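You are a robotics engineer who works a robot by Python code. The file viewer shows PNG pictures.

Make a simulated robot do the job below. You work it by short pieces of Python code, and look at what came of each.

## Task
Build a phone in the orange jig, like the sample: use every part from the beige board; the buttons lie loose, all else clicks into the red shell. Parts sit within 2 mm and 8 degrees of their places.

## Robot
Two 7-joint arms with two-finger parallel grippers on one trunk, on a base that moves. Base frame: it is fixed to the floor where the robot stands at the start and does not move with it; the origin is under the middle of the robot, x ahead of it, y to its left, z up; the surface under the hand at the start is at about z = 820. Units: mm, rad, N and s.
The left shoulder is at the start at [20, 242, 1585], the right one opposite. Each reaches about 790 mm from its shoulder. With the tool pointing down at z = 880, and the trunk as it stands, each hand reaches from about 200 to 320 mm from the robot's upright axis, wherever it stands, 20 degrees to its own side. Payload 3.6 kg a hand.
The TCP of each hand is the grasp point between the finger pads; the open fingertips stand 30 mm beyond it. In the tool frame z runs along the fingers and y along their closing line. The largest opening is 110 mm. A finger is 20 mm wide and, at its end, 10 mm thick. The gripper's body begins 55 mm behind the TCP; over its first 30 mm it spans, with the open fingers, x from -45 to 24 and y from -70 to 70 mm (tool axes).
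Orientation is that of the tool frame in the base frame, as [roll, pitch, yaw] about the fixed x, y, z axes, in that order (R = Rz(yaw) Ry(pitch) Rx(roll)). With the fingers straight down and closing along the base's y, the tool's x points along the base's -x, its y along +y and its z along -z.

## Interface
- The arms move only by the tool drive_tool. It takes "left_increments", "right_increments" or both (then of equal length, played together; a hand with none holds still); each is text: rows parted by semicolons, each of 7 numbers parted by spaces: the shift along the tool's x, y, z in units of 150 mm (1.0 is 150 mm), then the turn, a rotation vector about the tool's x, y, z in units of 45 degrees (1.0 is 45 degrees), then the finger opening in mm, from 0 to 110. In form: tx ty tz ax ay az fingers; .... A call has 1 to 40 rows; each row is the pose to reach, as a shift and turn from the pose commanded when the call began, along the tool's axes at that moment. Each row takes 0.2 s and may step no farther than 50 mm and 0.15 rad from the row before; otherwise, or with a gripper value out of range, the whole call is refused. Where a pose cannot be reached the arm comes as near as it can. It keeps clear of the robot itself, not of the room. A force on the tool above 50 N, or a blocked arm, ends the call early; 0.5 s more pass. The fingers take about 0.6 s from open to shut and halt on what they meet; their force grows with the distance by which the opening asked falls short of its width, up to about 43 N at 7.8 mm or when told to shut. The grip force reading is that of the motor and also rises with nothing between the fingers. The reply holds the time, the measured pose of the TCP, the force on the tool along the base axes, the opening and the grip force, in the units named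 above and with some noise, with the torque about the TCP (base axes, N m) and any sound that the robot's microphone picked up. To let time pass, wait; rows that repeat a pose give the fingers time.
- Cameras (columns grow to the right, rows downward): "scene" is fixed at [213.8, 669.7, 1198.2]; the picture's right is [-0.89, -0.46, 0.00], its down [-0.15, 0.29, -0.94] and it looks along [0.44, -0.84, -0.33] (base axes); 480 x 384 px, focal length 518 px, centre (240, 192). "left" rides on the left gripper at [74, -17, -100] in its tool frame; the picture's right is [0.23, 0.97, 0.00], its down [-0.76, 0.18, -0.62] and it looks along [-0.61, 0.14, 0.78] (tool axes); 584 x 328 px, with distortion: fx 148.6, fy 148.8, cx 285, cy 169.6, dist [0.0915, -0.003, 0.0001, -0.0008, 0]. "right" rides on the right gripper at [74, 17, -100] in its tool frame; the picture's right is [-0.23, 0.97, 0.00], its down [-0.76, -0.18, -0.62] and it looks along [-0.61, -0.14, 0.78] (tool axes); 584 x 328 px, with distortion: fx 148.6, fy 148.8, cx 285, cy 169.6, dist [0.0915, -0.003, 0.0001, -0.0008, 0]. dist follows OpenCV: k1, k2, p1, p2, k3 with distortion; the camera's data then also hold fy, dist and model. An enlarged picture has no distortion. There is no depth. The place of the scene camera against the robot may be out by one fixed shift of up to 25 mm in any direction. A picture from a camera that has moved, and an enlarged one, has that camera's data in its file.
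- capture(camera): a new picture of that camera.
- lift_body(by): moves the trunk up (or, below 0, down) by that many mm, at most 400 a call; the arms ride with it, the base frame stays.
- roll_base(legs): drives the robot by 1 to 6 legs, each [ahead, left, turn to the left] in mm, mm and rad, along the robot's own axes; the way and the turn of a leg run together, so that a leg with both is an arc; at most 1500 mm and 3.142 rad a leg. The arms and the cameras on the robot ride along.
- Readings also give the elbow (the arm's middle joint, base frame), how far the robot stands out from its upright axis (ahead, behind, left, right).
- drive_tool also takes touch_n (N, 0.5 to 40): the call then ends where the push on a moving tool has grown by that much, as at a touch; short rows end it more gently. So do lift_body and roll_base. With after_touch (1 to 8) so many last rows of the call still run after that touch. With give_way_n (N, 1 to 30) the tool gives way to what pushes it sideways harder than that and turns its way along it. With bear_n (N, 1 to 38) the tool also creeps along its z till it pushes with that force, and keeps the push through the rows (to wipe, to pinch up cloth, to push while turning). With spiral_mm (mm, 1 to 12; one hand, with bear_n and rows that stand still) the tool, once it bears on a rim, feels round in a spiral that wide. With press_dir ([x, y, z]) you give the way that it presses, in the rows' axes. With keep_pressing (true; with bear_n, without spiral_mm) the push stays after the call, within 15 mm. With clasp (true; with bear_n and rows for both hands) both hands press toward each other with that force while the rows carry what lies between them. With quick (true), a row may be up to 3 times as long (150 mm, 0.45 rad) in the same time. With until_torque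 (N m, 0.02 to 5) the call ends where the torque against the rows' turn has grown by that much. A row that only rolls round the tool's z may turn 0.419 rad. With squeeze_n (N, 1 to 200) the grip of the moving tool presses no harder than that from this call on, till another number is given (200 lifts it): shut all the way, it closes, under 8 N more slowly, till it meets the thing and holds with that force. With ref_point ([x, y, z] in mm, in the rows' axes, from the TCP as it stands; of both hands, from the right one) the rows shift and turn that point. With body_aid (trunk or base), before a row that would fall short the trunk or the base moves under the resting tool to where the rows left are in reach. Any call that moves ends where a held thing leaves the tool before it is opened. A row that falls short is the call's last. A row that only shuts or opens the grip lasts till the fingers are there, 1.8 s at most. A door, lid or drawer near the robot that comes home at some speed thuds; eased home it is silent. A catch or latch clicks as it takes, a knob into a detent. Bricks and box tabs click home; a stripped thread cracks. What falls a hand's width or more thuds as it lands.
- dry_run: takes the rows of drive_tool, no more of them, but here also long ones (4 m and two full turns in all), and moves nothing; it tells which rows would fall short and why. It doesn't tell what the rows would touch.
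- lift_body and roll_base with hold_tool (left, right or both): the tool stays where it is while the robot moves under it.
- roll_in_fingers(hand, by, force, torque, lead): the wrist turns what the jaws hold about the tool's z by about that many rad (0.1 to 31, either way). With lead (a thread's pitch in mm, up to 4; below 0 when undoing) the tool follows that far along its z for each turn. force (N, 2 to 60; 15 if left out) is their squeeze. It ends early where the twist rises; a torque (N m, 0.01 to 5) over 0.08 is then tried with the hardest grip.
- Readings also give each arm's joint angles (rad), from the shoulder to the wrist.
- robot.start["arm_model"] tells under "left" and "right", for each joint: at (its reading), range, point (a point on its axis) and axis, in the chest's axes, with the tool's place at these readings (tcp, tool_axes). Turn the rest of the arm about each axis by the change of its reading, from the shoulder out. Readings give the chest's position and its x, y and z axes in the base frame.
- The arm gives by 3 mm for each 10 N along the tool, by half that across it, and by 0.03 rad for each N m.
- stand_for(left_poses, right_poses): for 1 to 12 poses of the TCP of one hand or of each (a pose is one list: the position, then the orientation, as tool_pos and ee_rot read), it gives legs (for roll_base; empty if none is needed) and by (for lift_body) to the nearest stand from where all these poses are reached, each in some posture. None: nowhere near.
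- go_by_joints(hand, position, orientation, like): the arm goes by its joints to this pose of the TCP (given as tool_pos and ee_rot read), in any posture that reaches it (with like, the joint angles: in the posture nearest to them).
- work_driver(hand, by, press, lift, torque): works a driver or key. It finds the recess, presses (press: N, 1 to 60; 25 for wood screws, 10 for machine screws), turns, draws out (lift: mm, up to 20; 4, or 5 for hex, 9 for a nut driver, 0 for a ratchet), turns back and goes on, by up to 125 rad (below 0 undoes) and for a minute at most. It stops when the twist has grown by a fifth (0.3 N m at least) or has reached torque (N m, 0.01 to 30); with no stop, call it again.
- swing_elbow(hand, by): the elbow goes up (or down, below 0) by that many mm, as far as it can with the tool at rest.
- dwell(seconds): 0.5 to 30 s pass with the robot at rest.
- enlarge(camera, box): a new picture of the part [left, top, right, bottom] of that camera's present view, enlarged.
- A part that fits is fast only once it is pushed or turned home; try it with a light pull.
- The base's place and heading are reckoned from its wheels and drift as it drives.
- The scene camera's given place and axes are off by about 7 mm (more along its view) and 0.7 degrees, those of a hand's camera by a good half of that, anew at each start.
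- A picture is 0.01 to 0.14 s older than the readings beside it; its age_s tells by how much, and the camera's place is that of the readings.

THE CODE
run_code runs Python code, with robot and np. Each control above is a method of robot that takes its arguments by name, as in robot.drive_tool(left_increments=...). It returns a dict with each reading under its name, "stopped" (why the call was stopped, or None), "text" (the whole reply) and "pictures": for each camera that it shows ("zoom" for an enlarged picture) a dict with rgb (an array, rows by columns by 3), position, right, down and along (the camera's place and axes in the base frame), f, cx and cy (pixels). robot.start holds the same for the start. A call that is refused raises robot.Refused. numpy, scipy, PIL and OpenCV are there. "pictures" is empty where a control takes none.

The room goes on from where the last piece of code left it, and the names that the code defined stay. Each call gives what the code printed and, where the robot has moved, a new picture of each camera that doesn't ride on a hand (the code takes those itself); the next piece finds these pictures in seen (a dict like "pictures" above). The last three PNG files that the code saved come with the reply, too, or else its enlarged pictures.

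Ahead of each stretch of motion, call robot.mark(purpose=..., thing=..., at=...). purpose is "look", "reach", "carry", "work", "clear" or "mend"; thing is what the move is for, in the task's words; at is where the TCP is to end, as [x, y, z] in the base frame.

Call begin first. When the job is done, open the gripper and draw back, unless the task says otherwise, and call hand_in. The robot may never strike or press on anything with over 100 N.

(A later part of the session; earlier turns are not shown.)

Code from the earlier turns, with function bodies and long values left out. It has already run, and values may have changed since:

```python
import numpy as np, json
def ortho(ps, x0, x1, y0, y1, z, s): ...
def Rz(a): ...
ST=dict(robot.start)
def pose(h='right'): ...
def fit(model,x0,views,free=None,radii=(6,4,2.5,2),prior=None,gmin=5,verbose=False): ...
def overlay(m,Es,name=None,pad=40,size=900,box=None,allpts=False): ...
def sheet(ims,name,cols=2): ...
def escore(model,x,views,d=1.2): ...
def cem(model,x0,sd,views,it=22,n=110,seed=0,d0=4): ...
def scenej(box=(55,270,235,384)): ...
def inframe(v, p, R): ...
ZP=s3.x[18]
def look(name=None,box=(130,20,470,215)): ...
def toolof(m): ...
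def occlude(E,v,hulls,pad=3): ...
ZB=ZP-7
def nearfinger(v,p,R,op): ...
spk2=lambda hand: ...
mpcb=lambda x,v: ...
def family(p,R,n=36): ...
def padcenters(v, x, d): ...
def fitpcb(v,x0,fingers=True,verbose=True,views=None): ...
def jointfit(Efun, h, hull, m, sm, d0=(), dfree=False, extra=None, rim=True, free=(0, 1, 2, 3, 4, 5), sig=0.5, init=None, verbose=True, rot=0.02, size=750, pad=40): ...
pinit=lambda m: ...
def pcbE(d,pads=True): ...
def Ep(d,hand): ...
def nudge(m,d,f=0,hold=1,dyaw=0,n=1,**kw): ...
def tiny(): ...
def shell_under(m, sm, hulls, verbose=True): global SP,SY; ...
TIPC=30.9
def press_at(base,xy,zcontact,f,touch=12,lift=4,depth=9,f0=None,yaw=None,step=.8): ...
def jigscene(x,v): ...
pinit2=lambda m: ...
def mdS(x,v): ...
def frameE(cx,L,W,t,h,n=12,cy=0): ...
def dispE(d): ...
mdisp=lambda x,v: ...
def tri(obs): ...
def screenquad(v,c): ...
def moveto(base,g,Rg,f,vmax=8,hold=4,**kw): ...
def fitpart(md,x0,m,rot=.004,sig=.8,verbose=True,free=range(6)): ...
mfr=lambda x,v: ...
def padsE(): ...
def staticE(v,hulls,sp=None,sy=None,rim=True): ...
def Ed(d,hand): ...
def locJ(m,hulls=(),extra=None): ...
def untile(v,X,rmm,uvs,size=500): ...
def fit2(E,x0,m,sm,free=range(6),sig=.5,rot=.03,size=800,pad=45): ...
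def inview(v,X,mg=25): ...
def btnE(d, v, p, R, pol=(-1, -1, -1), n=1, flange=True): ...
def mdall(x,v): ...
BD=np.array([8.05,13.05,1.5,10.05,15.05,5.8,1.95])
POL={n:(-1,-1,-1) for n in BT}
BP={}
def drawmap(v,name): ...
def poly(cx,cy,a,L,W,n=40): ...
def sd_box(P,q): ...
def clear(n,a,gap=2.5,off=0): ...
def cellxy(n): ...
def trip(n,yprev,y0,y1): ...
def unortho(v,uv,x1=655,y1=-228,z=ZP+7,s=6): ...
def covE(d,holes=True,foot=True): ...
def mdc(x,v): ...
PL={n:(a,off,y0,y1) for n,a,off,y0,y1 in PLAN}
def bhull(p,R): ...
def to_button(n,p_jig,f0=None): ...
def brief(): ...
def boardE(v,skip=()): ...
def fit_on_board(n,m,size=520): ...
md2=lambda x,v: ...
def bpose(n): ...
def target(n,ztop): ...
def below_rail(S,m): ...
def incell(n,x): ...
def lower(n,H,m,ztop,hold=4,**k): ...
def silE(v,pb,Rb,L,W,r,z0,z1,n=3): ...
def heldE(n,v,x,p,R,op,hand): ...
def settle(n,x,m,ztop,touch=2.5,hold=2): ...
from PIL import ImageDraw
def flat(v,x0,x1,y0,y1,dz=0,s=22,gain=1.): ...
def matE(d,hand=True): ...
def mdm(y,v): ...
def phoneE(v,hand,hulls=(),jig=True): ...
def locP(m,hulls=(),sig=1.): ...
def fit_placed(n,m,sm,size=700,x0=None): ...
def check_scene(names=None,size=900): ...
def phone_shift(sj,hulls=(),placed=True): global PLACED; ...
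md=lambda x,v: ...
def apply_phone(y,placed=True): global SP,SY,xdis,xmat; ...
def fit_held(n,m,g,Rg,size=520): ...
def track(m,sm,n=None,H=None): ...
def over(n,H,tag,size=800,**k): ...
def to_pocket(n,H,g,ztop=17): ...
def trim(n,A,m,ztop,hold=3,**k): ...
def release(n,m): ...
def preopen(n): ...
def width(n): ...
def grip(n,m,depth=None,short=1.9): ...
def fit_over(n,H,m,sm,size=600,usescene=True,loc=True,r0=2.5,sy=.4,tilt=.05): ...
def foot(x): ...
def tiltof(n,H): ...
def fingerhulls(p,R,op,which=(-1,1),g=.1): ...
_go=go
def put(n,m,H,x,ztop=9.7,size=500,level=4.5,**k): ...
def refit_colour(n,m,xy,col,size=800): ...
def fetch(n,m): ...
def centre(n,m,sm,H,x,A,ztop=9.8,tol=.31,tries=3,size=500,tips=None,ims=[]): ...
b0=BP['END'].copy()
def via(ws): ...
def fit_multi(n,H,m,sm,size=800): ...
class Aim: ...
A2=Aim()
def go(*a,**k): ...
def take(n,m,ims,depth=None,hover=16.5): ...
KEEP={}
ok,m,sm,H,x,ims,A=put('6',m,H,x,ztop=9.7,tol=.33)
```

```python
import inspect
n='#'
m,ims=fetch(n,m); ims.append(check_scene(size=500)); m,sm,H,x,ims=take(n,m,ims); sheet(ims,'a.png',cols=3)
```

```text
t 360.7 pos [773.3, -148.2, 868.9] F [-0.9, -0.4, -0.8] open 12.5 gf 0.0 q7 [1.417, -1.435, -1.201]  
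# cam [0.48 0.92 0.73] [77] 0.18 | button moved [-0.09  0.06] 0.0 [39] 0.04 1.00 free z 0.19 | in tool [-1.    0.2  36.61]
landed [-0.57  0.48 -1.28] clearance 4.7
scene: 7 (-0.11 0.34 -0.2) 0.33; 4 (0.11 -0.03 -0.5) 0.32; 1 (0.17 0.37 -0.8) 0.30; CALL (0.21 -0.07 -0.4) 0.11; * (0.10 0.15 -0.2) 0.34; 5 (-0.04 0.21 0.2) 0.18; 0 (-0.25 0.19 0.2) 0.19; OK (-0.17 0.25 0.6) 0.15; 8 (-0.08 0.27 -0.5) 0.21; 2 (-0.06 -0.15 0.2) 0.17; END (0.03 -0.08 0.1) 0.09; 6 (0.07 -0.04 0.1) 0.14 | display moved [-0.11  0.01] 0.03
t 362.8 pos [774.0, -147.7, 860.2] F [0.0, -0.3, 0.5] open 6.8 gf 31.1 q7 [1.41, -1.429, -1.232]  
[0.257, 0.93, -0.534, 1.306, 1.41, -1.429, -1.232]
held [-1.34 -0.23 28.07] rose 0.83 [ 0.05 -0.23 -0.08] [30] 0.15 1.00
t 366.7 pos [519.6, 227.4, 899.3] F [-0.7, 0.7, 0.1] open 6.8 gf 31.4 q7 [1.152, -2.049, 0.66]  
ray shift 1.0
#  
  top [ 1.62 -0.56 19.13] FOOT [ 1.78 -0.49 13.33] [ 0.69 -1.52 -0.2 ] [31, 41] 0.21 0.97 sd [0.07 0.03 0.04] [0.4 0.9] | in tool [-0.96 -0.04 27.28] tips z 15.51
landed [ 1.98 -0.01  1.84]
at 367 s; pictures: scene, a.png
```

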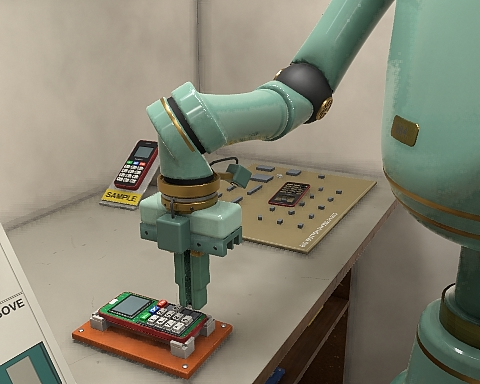

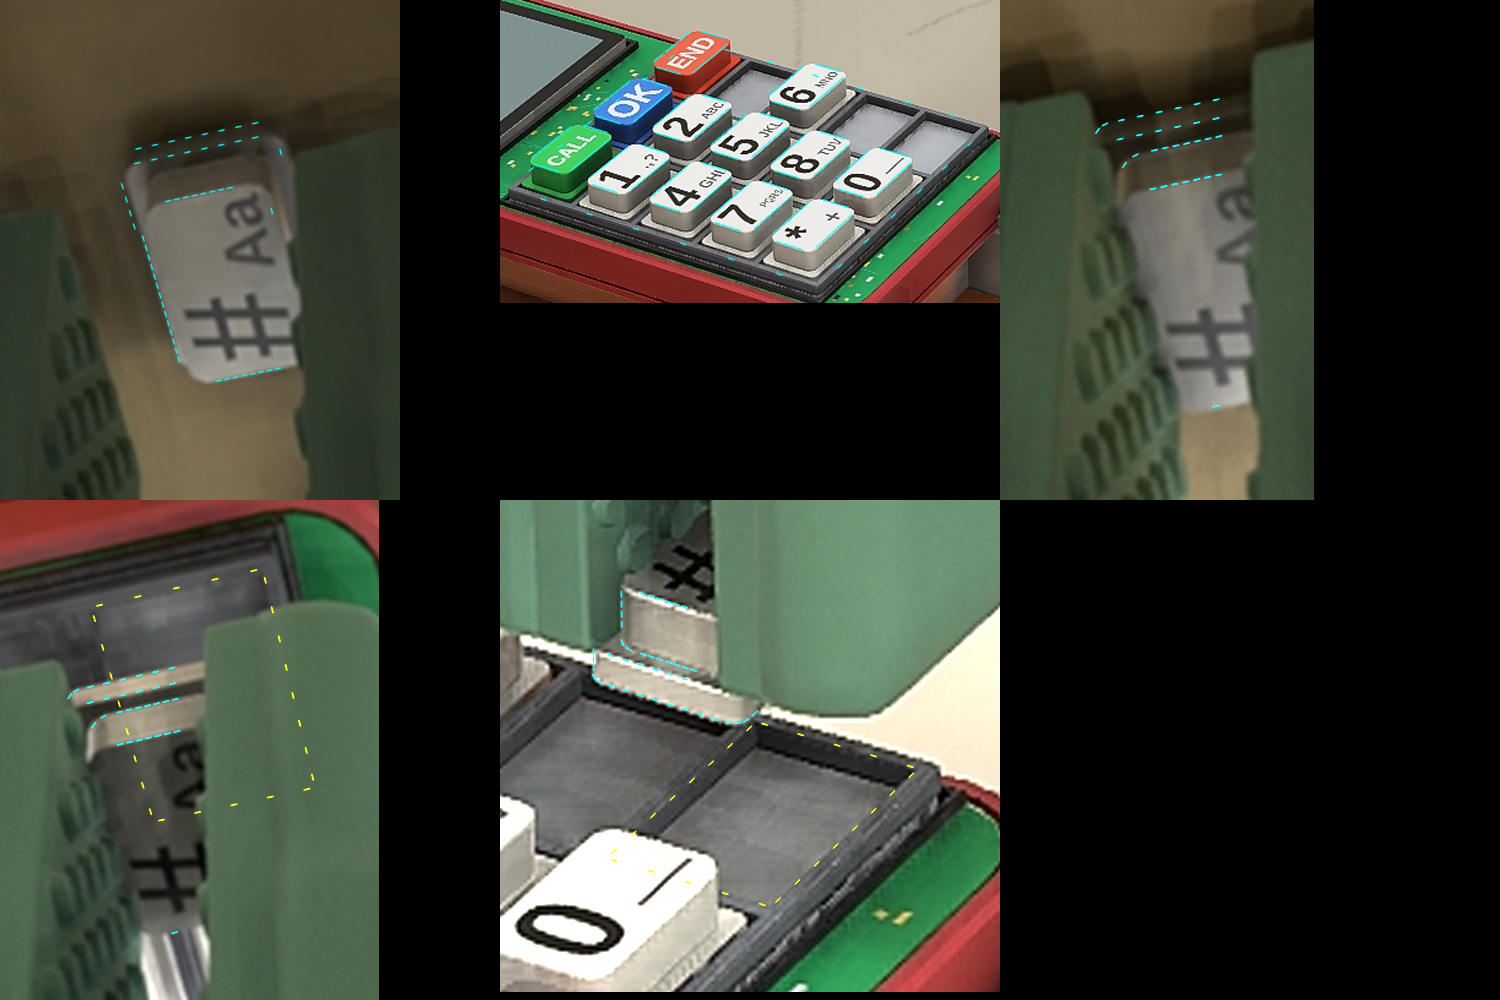

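```python
ok,m,sm,H,x,ims,A=put('#',m,H,x,ztop=9.7,tol=.33); sheet(ims,'a.png'); print(ok)
```

```text
t 368.4 pos [516.8, 228.9, 890.5] F [0.3, 0.0, -0.5] open 6.8 gf 31.7 q7 [1.124, -2.007, 0.635]  
# cam [ 1.09 -0.61 -0.04] ([-0.11  0.28 -0.12]) [148] 0.22 
  top [ 0.15 -0.24  9.84] FOOT [ 0.24 -0.17  4.04] [ 0.7  -0.86 -0.18] [31, 32] 0.18 1.00 sd [0.06 0.03 0.04] [0.5 0.9] | in tool [-0.91 -0.09 27.16] tips z 6.10
t 369.2 pos [516.8, 229.2, 890.2] F [0.4, -0.4, 0.2] open 12.8 gf 0.1 q7 [1.124, -2.005, 0.634]  
# placed: in cell [ 0.39 -0.2   6.72] [2.12 0.01 1.05] [56, 33] 0.16 0.98 sd [0.02 0.03 0.05]
True
at 369 s; pictures: scene, a.png
```

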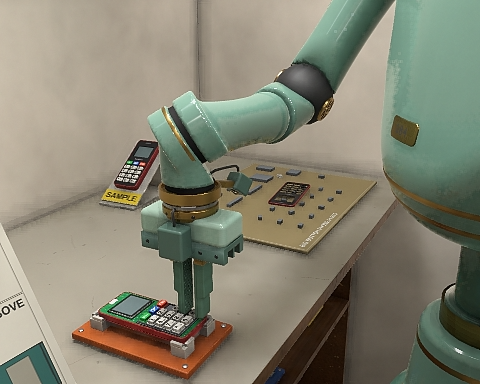

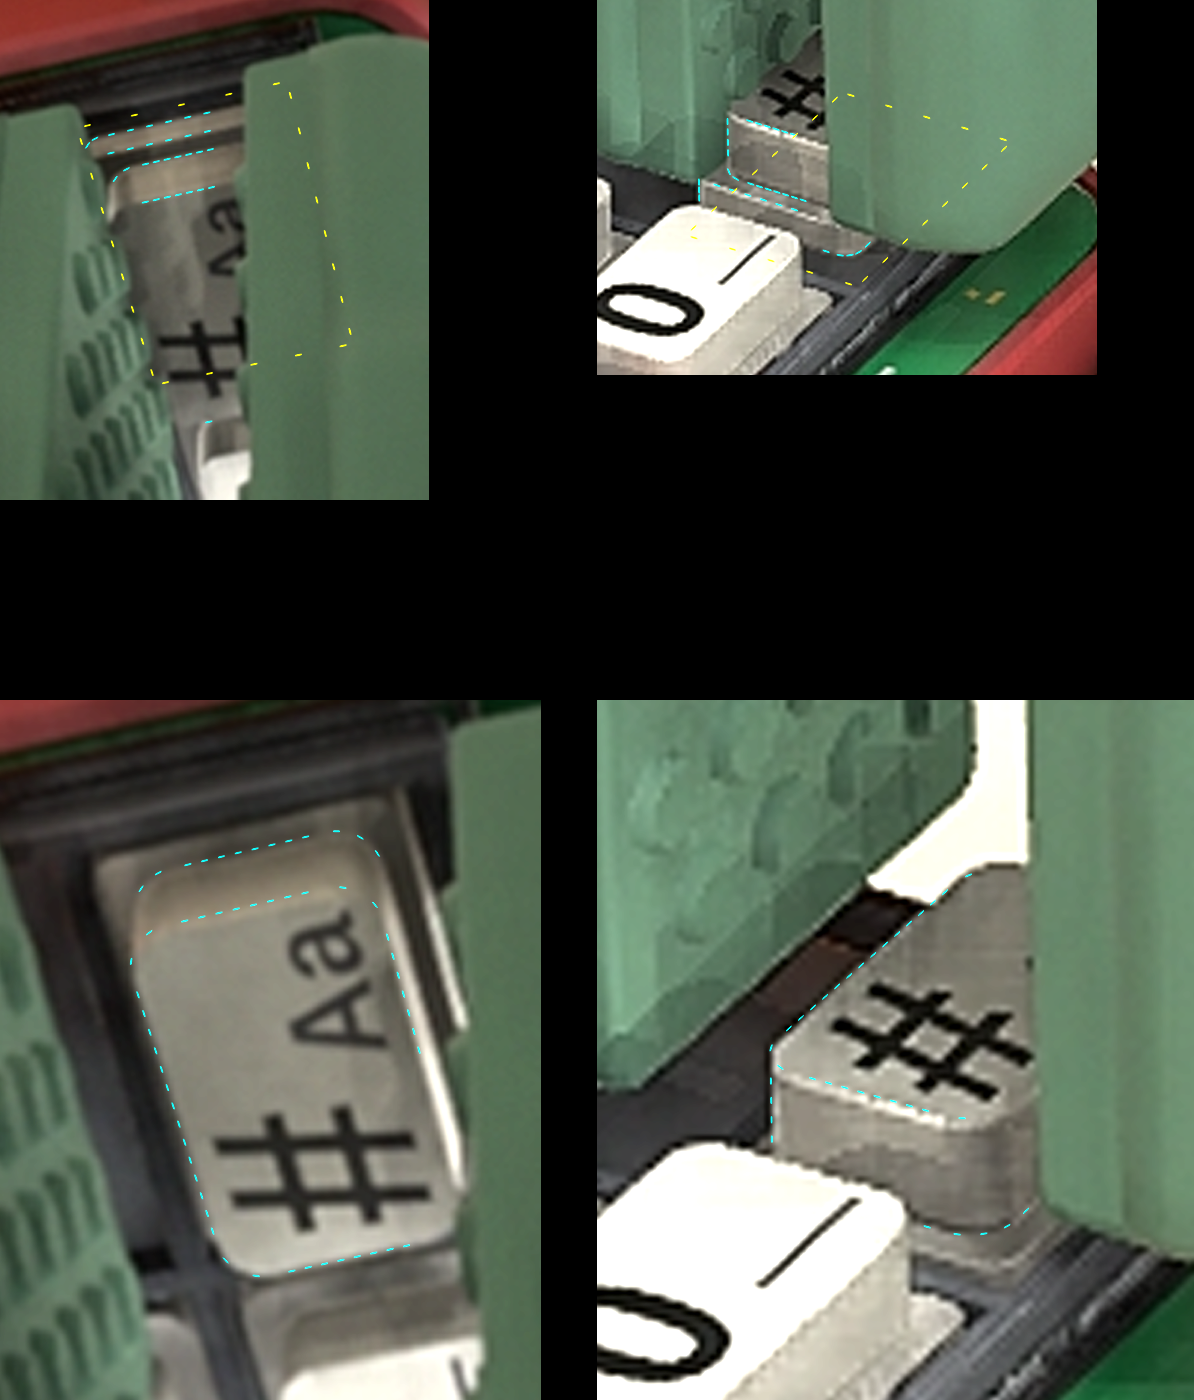

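```python
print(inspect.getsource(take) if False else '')
n='3'
m,ims=fetch(n,m); ims.append(check_scene(size=500)); sheet(ims,'a.png',cols=3)
```

```text
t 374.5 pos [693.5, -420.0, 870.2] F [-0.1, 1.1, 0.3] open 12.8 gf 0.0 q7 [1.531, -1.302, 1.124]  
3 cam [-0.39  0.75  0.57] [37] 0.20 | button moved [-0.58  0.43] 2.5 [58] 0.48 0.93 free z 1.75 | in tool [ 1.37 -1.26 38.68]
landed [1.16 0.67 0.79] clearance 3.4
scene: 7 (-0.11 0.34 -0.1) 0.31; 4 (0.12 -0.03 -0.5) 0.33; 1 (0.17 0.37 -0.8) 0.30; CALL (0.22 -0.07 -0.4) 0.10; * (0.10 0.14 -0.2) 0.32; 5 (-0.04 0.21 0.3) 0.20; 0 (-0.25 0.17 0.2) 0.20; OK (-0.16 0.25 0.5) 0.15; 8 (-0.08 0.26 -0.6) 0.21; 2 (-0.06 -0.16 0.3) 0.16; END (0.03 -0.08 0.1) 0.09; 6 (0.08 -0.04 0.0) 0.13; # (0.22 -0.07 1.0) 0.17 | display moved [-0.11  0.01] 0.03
at 375 s; pictures: scene, a.png
```

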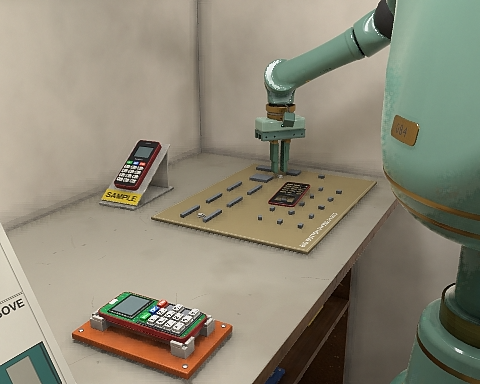

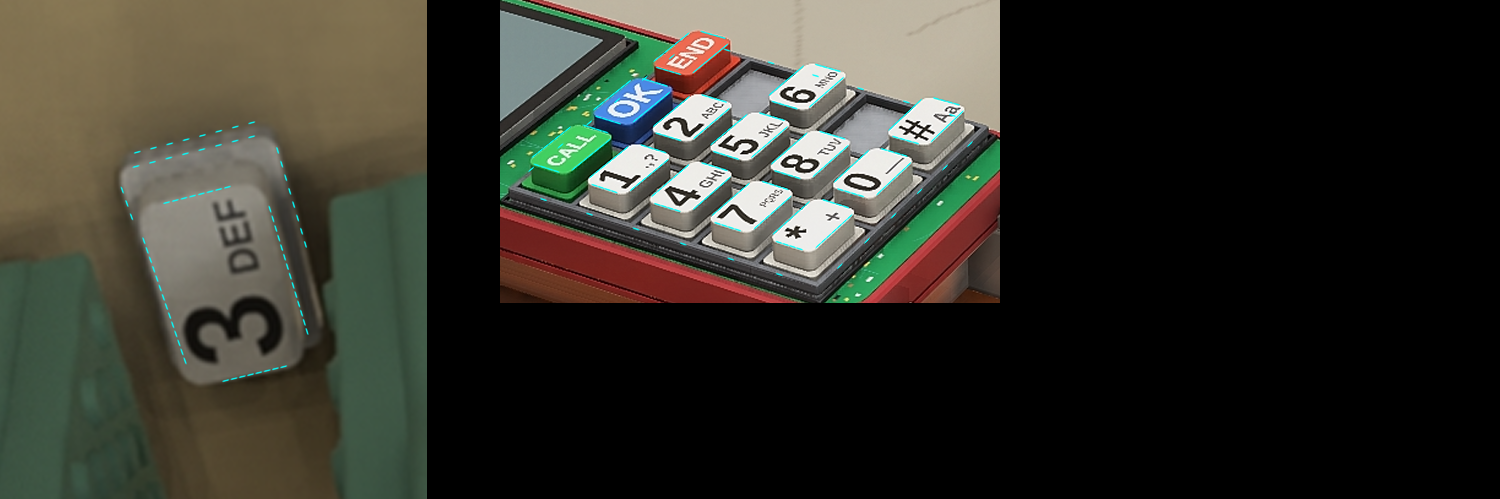

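```python
print([k for k in m.keys()])
print(BP['3'], BD)
tiny()
```

```text
['rgb', 'position', 'right', 'down', 'along', 'f', 'cx', 'cy', 'raw', 'read', 'op', 'tool', 'dcam', 'mask', '_f', 'E']
[ 691.87 -419.18    4.05] [ 8.05 13.05  1.5  10.05 15.05  5.8   1.95]
at 375 s; pictures: a.png
```

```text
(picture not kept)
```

```python
print(b0 if 'b0' in globals() else '', ZP, ZB)
tiny()
```

```text
[ 609.3  -398.3    -0.58] 833.4179100971471 826.4179100971471
at 375 s; pictures: a.png
```

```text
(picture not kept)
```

```python
p,R=toolof(m); fh=fingerhulls(p,R,m['op'],g=-.4); print('vision',p,'reading',pose()[0])
mb=lambda x,v: occlude(btnE(BD,v,x[:3],Rz(x[3]),POL[n],n=2),v,fh,pad=2)
x0=np.r_[BP[n][:2],ZB+BD[5],BP[n][2]]; res=[]
ray=(m['position']-x0[:3]); ray/=ray[2]
for dz in (0,1,2,3,4):
    for dy in (0,-.04):
        x1=x0+np.r_[ray*dz,dy]
        xx=cem(mb,x1,[.4,.4,.4,.02],[m],it=8,n=50,d0=3); xx,i1=fit(mb,xx,[m],radii=(3,2,1.5)); s=escore(mb,xx,[m]); res.append((s,xx))
        print(dz,dy,xx-x0,i1['n'],'%.2f %.2f %.2f'%(i1['med'],i1['inl'],s),i1['sd'].round(2))
xx=max(res,key=lambda r:r[0])[1]
sheet([overlay(m,mb(xx,m),size=700,pad=45),overlay(m,m['E'],size=1200,pad=45)],'a.png',cols=2)
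```

```text
vision [ 693.62 -418.95  870.9 ] reading [ 693.5 -420.   870.2]
0 0 [-0.6   0.5   1.47 -0.04] [56] 0.17 0.89 6.39 [0.12 0.18 0.39 0.01]
0 -0.04 [-0.61  0.67  1.68 -0.02] [58] 0.27 0.91 6.60 [0.13 0.2  0.44 0.01]
1 0 [-0.61  0.49  1.46 -0.04] [56] 0.13 0.89 6.34 [0.11 0.18 0.37 0.01]
1 -0.04 [-0.62  0.67  1.69 -0.02] [58] 0.26 0.93 6.60 [0.13 0.2  0.43 0.01]
2 0 [-0.6   0.47  1.44 -0.04] [57] 0.15 0.88 6.34 [0.11 0.18 0.37 0.01]
2 -0.04 [-0.61  0.71  1.72 -0.01] [58] 0.25 0.97 6.60 [0.14 0.19 0.43 0.01]
3 0 [-0.61  0.5   1.47 -0.04] [57] 0.16 0.89 6.38 [0.11 0.18 0.38 0.01]
3 -0.04 [-0.61  0.6   1.61 -0.03] [57] 0.23 0.96 6.55 [0.12 0.19 0.4  0.01]
4 0 [-0.6   0.45  1.4  -0.05] [56] 0.15 0.86 6.19 [0.11 0.17 0.36 0.01]
4 -0.04 [-0.59  0.41  1.33 -0.05] [57] 0.10 0.88 6.08 [0.11 0.17 0.36 0.01]
at 375 s; pictures: none, as the robot has not moved
```

```python
from PIL import Image
a=overlay(m,mb(xx,m),size=600,pad=45); b=overlay(m,m['E'],size=1200,pad=45); print(a.shape,b.shape)
Hh=max(a.shape[0],b.shape[0]); c=np.zeros((Hh,a.shape[1]+b.shape[1],3),np.uint8); c[:a.shape[0],:a.shape[1]]=a; c[:b.shape[0],a.shape[1]:]=b
Image.fromarray(c).save('a.png')
```

```text
(600, 513, 3) (1025, 1200, 3)
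at 375 s; pictures: a.png
```

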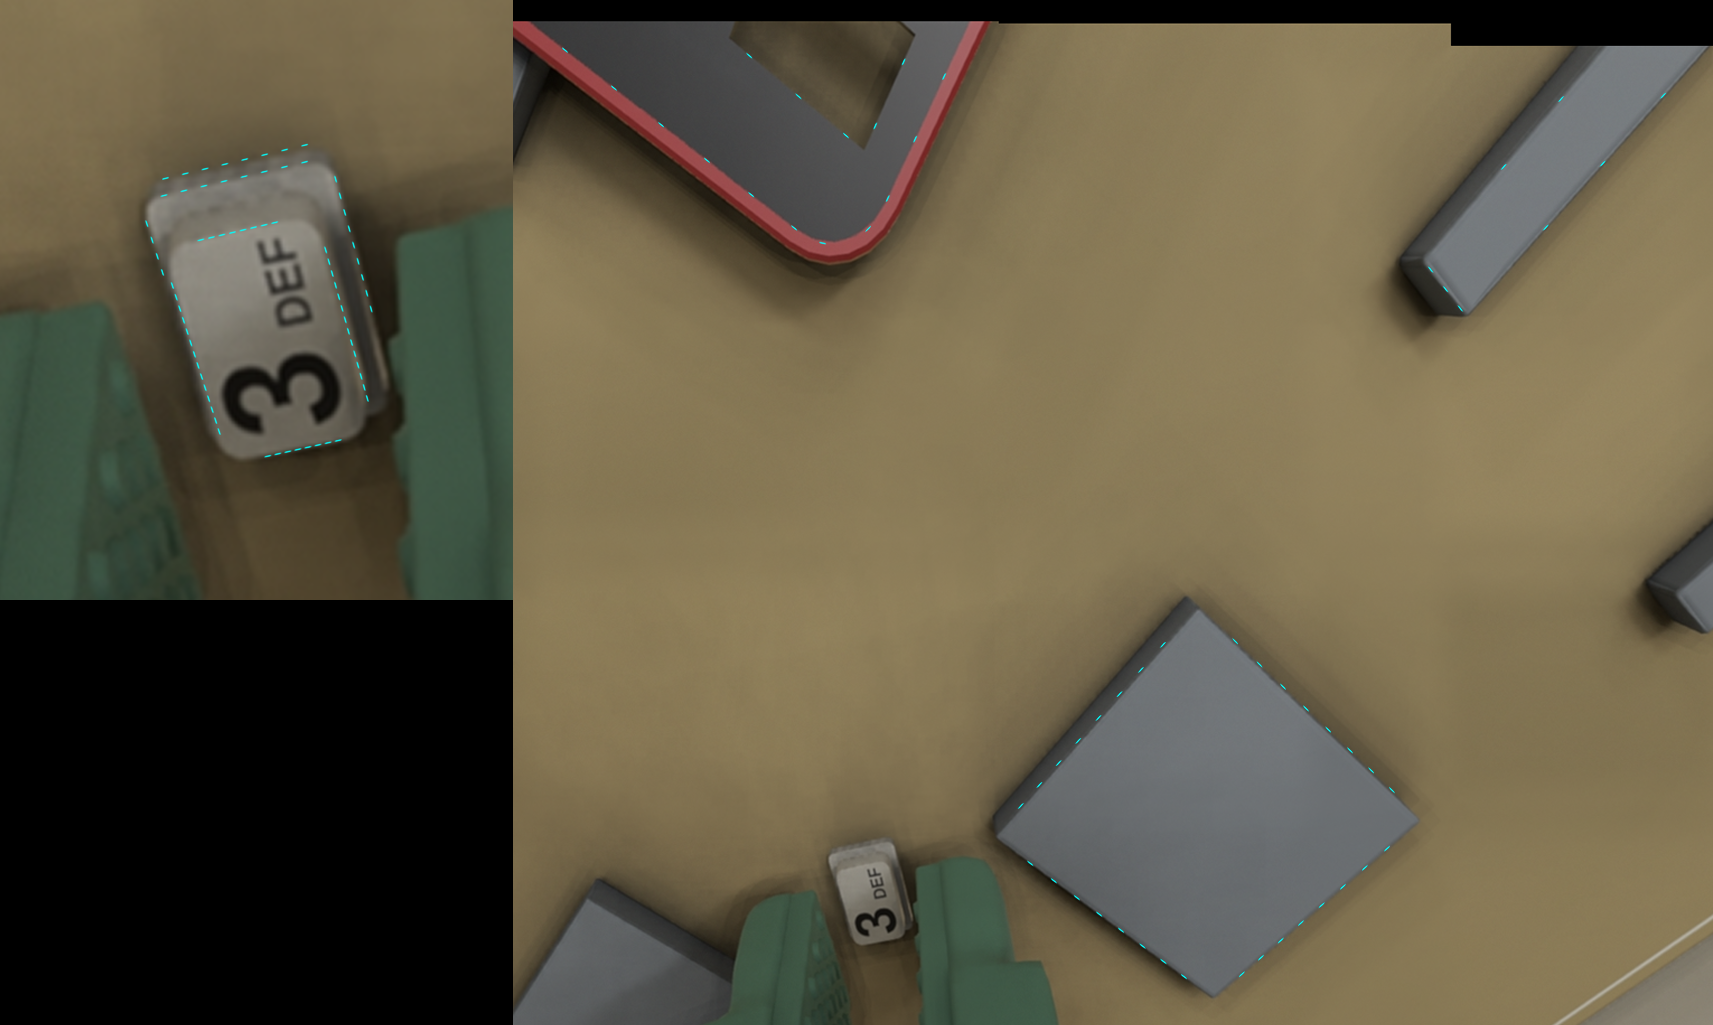

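```python
print(POL[n])
tiny()
```

```text
(-1, -1, -1)
at 375 s; pictures: a.png
```

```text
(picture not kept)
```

```python
def capview(m,x,s=30,half=(9,11)):
    w=inframe(m,x[:3],Rz(x[3])); im=ortho(w,-half[0],half[0],-half[1],half[1],0,s); I=Image.fromarray(np.clip(im*1.4,0,255).astype(np.uint8)); d=ImageDraw.Draw(I)
    for a in(-1,1):
        for t in np.linspace(-.8,.8,5):
            X=a*BD[0]/2; Y=t*BD[1]/2; d.line([((half[1]-Y)*s-5,(half[0]-X)*s),((half[1]-Y)*s+5,(half[0]-X)*s)],fill=(0,255,255))
            X=t*BD[0]/2; Y=a*BD[1]/2; d.line([((half[1]-Y)*s,(half[0]-X)*s-5),((half[1]-Y)*s,(half[0]-X)*s+5)],fill=(0,255,255))
    return np.array(I)
mc=lambda x,v: occlude(btnE(BD,v,x[:3],Rz(x[3]),(0,0,0),n=2,flange=False),v,fh,pad=2)
xa=x0.copy(); xb=x0+[.0,-.3,0,-.04]
Image.fromarray(np.hstack([capview(m,xa),capview(m,xb)])).save('a.png')
```

```text
at 375 s; pictures: a.png
```

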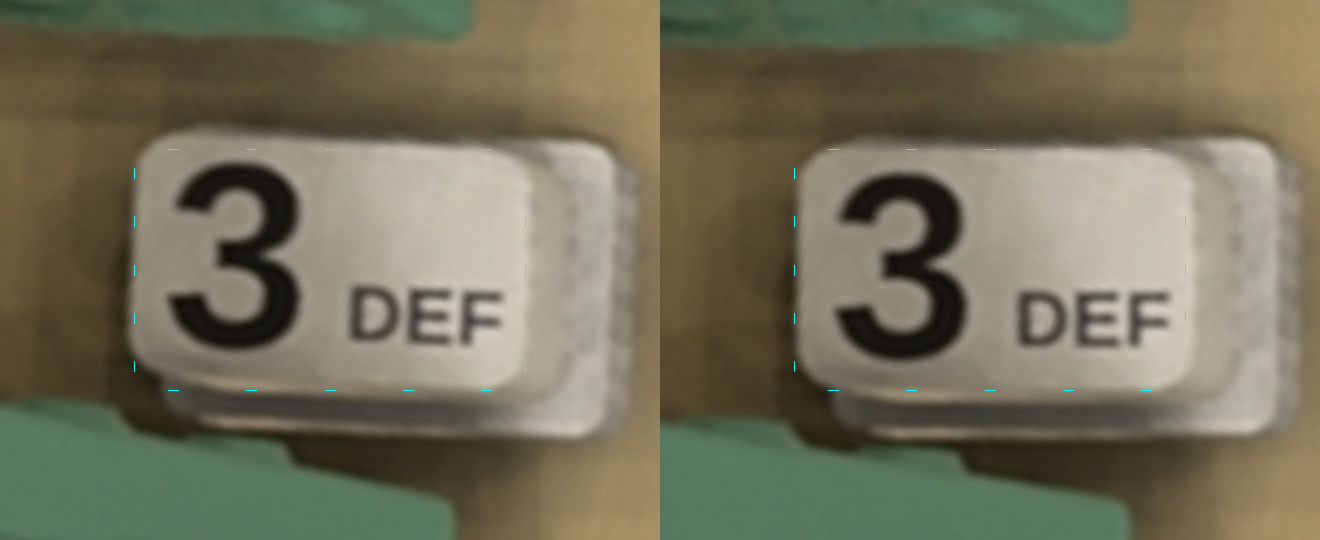

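```python
xb=xb+np.r_[Rz(xb[3])@np.array([.05,-.1,0]),-.006]; BP[n]=xb[[0,1,3]]
print('clearance %.1f'%clear(n,PL[n][0],1.8,PL[n][1]))
m,sm,H,x,ims=take(n,m,[],depth=1.8,hover=17); sheet(ims,'a.png',cols=3)
```

```text
clearance 3.9
t 376.4 pos [691.8, -420.1, 860.7] F [-0.1, -0.5, -1.1] open 7.6 gf 7.6 q7 [1.529, -1.29, 1.105]  
[-0.599, 0.915, 0.391, 1.211, 1.529, -1.29, 1.105]
held [ 0.24 -0.19 27.99] rose 1.11 [ 0.08  1.78 -0.2 ] [37] 0.30 0.98
t 381.9 pos [551.0, 230.0, 897.1] F [0.3, -0.3, 1.1] open 7.6 gf 8.0 q7 [1.155, -2.004, 0.571]  
ray shift 0.75
3  
  top [-1.79 -1.75 16.56] FOOT [-1.57 -1.98 10.76] [-2.28 -2.21  0.13] [38, 36] 0.18 1.00 sd [0.06 0.02 0.03] [0.4 0.8] | in tool [ 0.64 -0.11 27.45] tips z 13.10
landed [-1.68 -1.02 -0.99]
at 382 s; pictures: scene, a.png
```

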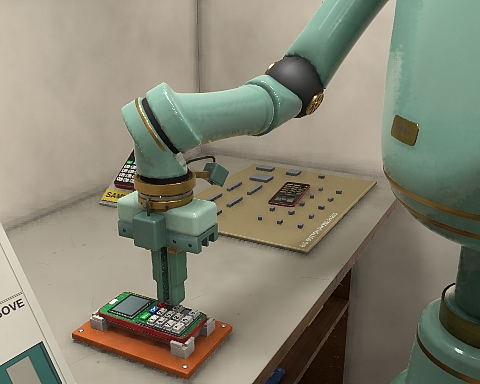

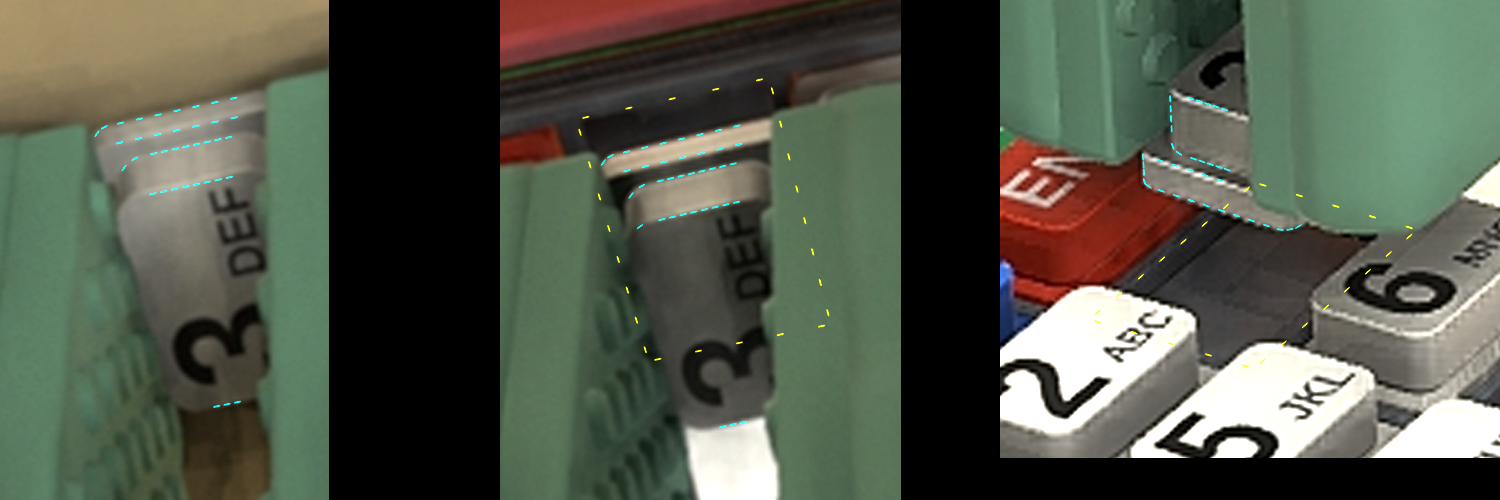

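```python
ok,m,sm,H,x,ims,A=put(n,m,H,x,ztop=7.7+TIPC-H[0][2],tol=.3,tips=7.0); sheet(ims,'a.png'); print(ok)
```

```text
t 383.4 pos [551.3, 231.3, 890.8] F [-0.1, -1.1, 0.8] open 7.6 gf 7.7 q7 [1.127, -1.957, 0.541]  
3 cam [ 0.61  0.06 -0.14] ([ 0.   -0.03  0.03]) [151] 0.17 
  top [-0.08  0.59 10.35] FOOT [0.1  0.45 4.55] [-1.39 -1.71  0.12] [37, 26] 0.19 0.96 sd [0.07 0.02 0.04] [0.4 0.9] | in tool [ 0.66 -0.17 27.39] tips z 6.84
trim [-0.05 -0.38  0.4 ]
t 384.4 pos [552.6, 232.7, 890.3] F [-0.1, -0.1, 0.4] open 7.6 gf 7.5 q7 [1.129, -1.96, 0.55]  
PHONE MOVED [-0.01 -0.13] 0.06
3 cam [ 0.19 -1.48  0.39] ([ 0.   -0.04  0.05]) [148] 0.20 
  top [-0.28 -0.11 10.56] FOOT [-0.12 -0.24  4.76] [-1.24 -1.57 -0.46] [37, 27] 0.21 0.97 sd [0.06 0.03 0.04] [0.4 0.9] | in tool [ 0.66 -0.28 27.36] tips z 7.02
t 385.1 pos [552.7, 233.0, 890.1] F [-0.5, -0.6, 0.4] open 12.7 gf 0.0 q7 [1.129, -1.958, 0.55]  
3 placed: in cell [-0.06  0.27  6.73] [-0.85  0.02 -0.53] [55, 27] 0.13 0.93 sd [0.03 0.03 0.05]
True
at 385 s; pictures: scene, a.png
```

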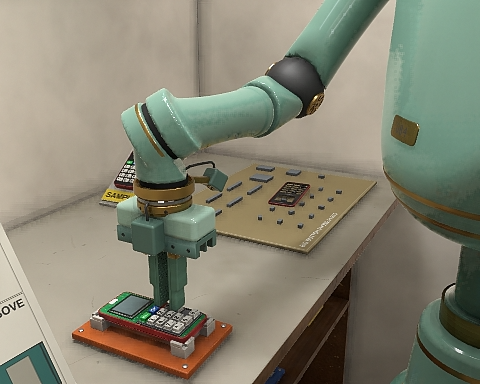

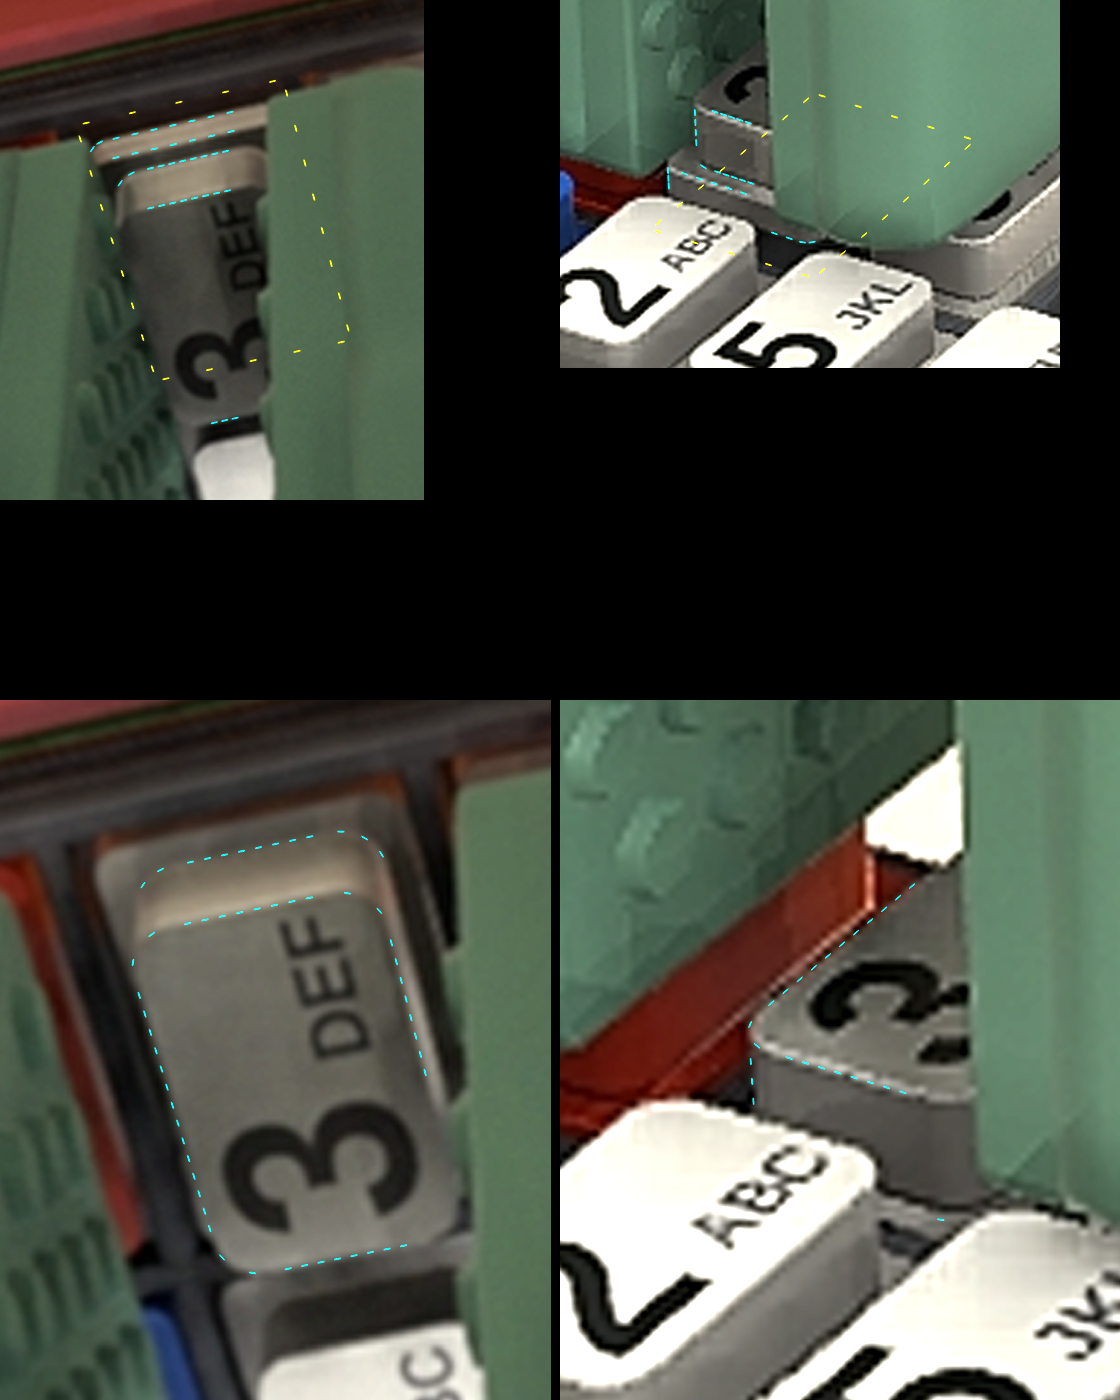

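```python
n='9'
m,ims=fetch(n,m); ims.append(check_scene(size=600)); ims.append(capview(m,np.r_[BP[n][:2],ZB+BD[5],BP[n][2]],s=25)); sheet(ims,'a.png',cols=3)
```

```text
t 389.4 pos [720.3, -107.5, 869.6] F [0.6, 0.1, 0.4] open 12.7 gf 0.0 q7 [1.386, -1.393, -1.735]  
9 cam [ 0.4   0.77 -0.96] [87] 0.24 | button moved [-0.33 -0.04] -0.7 [40] 0.34 1.00 free z 1.70 | in tool [ 0.41 -0.1  36.81]
landed [-0.48 -0.22 -1.09] clearance 6.7
scene: 7 (-0.01 0.34 -0.3) 0.31; 4 (0.21 -0.04 -0.4) 0.32; 1 (0.27 0.36 -0.9) 0.25; CALL (0.31 -0.09 -0.4) 0.15; * (0.20 0.16 -0.1) 0.32; 5 (0.05 0.21 0.1) 0.17; 0 (-0.16 0.18 0.1) 0.16; OK (-0.08 0.25 0.6) 0.15; 8 (0.01 0.27 -0.4) 0.19; 2 (0.04 -0.17 0.2) 0.16; END (0.12 -0.07 0.2) 0.09; 6 (-0.12 -0.02 -0.1) 0.18; # (0.31 -0.07 0.8) 0.13; 3 (-0.14 0.26 -0.5) 0.16 | display moved [-0.02 -0.01] 0.0
at 389 s; pictures: scene, a.png
```

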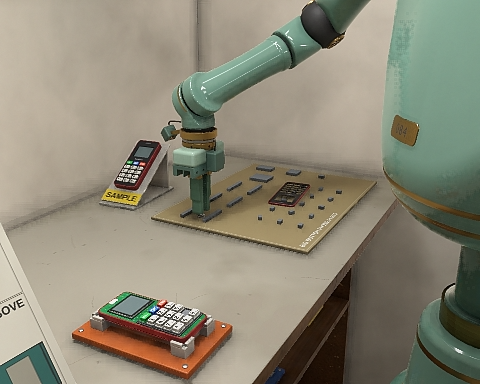

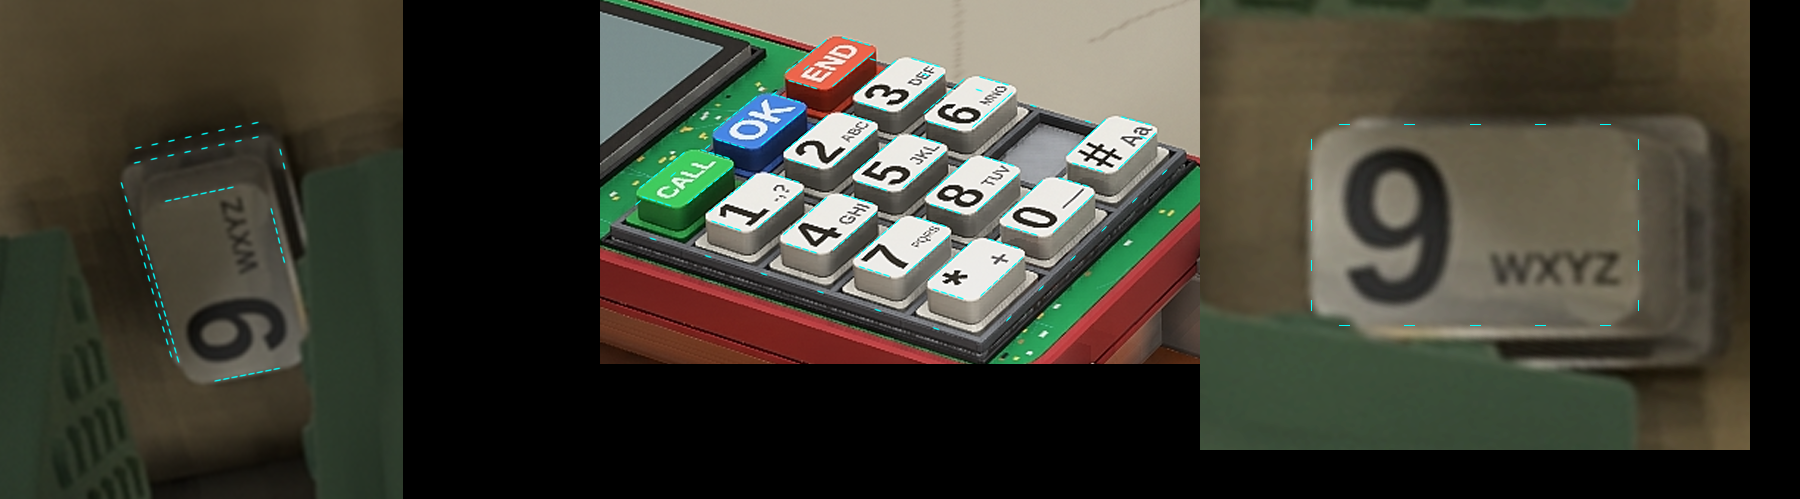

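```python
m,sm,H,x,ims=take(n,m,[],depth=1.8,hover=17.5); sheet(ims,'a.png',cols=3)
```

```text
t 391.3 pos [721.2, -106.5, 861.4] F [-0.7, -0.7, 0.4] open 7.0 gf 31.9 q7 [1.353, -1.377, -1.738]  
[0.265, 0.998, -0.738, 1.552, 1.353, -1.377, -1.738]
held [ 0.03 -0.23 29.67] rose -0.57 [ 0.03 -0.06 -0.05] [30] 0.25 1.00
t 395.6 pos [530.1, 229.5, 901.9] F [-0.5, -0.5, -0.3] open 7.0 gf 32.4 q7 [1.168, -2.032, 0.642]  
ray shift 1.5
9  
  top [ 0.9  -0.08 19.04] FOOT [ 0.96 -0.04 13.24] [ 0.46 -0.57 -0.29] [35, 38] 0.10 1.00 sd [0.05 0.02 0.03] [0.4 0.6] | in tool [ 0.61 -0.16 28.49] tips z 16.63
landed [1.07 0.69 0.36]
at 396 s; pictures: scene, a.png
```

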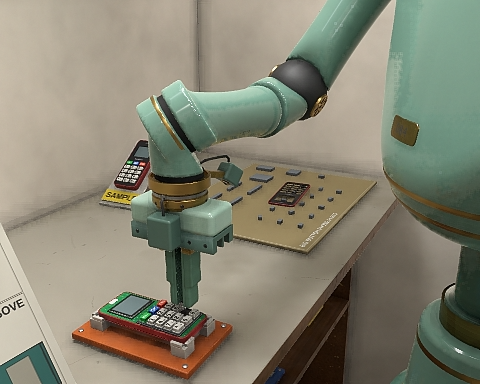

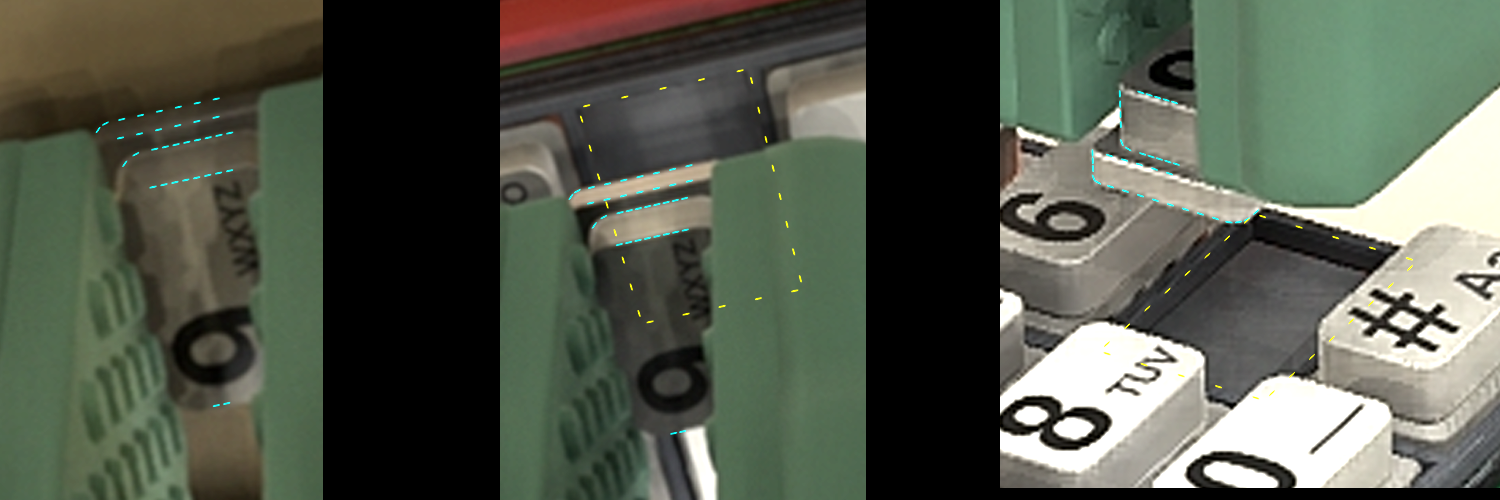

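```python
ok,m,sm,H,x,ims,A=put(n,m,H,x,ztop=8.0+TIPC-H[0][2],tol=.3,tips=7.0); sheet(ims,'a.png'); print(ok)
```

```text
t 397.3 pos [528.4, 229.8, 892.1] F [0.1, 0.8, -0.3] open 7.0 gf 32.0 q7 [1.14, -1.993, 0.616]  
9 cam [ 0.64  0.3  -0.28] ([-0.15  0.38 -0.19]) [113] 0.15 
  top [-0.2   0.17 10.85] FOOT [-0.43  0.21  5.05] [0.45 2.27 1.19] [36, 29] 0.18 0.94 sd [0.07 0.03 0.05] [0.4 0.8] | in tool [ 0.67 -0.26 28.36] tips z 8.31
trim [ 0.28 -0.22 -0.37]
t 398.2 pos [527.5, 230.8, 892.0] F [-0.2, 0.4, -0.4] open 7.0 gf 32.1 q7 [1.138, -1.993, 0.623]  
9 cam [ 1.29 -0.05  0.08] ([-0.16  0.41 -0.2 ]) [105] 0.13 
  top [ 0.34 -0.51 10.49] FOOT [ 0.06 -0.46  4.7 ] [0.49 2.75 0.88] [35, 29] 0.19 0.96 sd [0.07 0.03 0.05] [0.4 0.8] | in tool [ 0.66 -0.27 28.36] tips z 7.95
trim [-0.03  0.12 -0.07]
t 399.2 pos [527.9, 231.2, 891.9] F [0.3, 0.2, 0.6] open 7.0 gf 32.3 q7 [1.136, -1.993, 0.635]  
9 cam [ 1.47 -0.27 -0.7 ] ([-0.15  0.47 -0.26]) [107] 0.16 
  top [ 0.76 -0.12 10.47] FOOT [ 0.49 -0.07  4.68] [ 0.48  2.7  -0.17] [34, 26] 0.19 0.99 sd [0.07 0.03 0.05] [0.4 0.9] | in tool [ 0.7  -0.28 28.3 ] tips z 7.87
trim [-0.13 -0.02 -0.05]
t 400.1 pos [527.2, 231.1, 891.7] F [0.9, -0.4, -1.1] open 7.0 gf 32.5 q7 [1.138, -1.993, 0.628]  
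9 cam [1.3  0.45 0.24] ([-0.16  0.38 -0.17]) [108] 0.13 
  top [-0.24 -0.38 10.4 ] FOOT [-0.21 -0.32  4.6 ] [ 0.62 -0.3  -0.9 ] [34, 27] 0.13 1.00 sd [0.08 0.02 0.04] [0.4 0.7] | in tool [ 0.74 -0.09 28.21] tips z 7.71
t 400.9 pos [527.4, 231.3, 891.8] F [-0.4, -0.4, -0.5] open 12.7 gf 0.0 q7 [1.138, -1.995, 0.628]  
9 placed: in cell [0.18 0.4  6.8 ] [-0.93  0.08 -0.89] [51, 34] 0.14 0.94 sd [0.02 0.03 0.05]
True
at 401 s; pictures: scene, a.png
```

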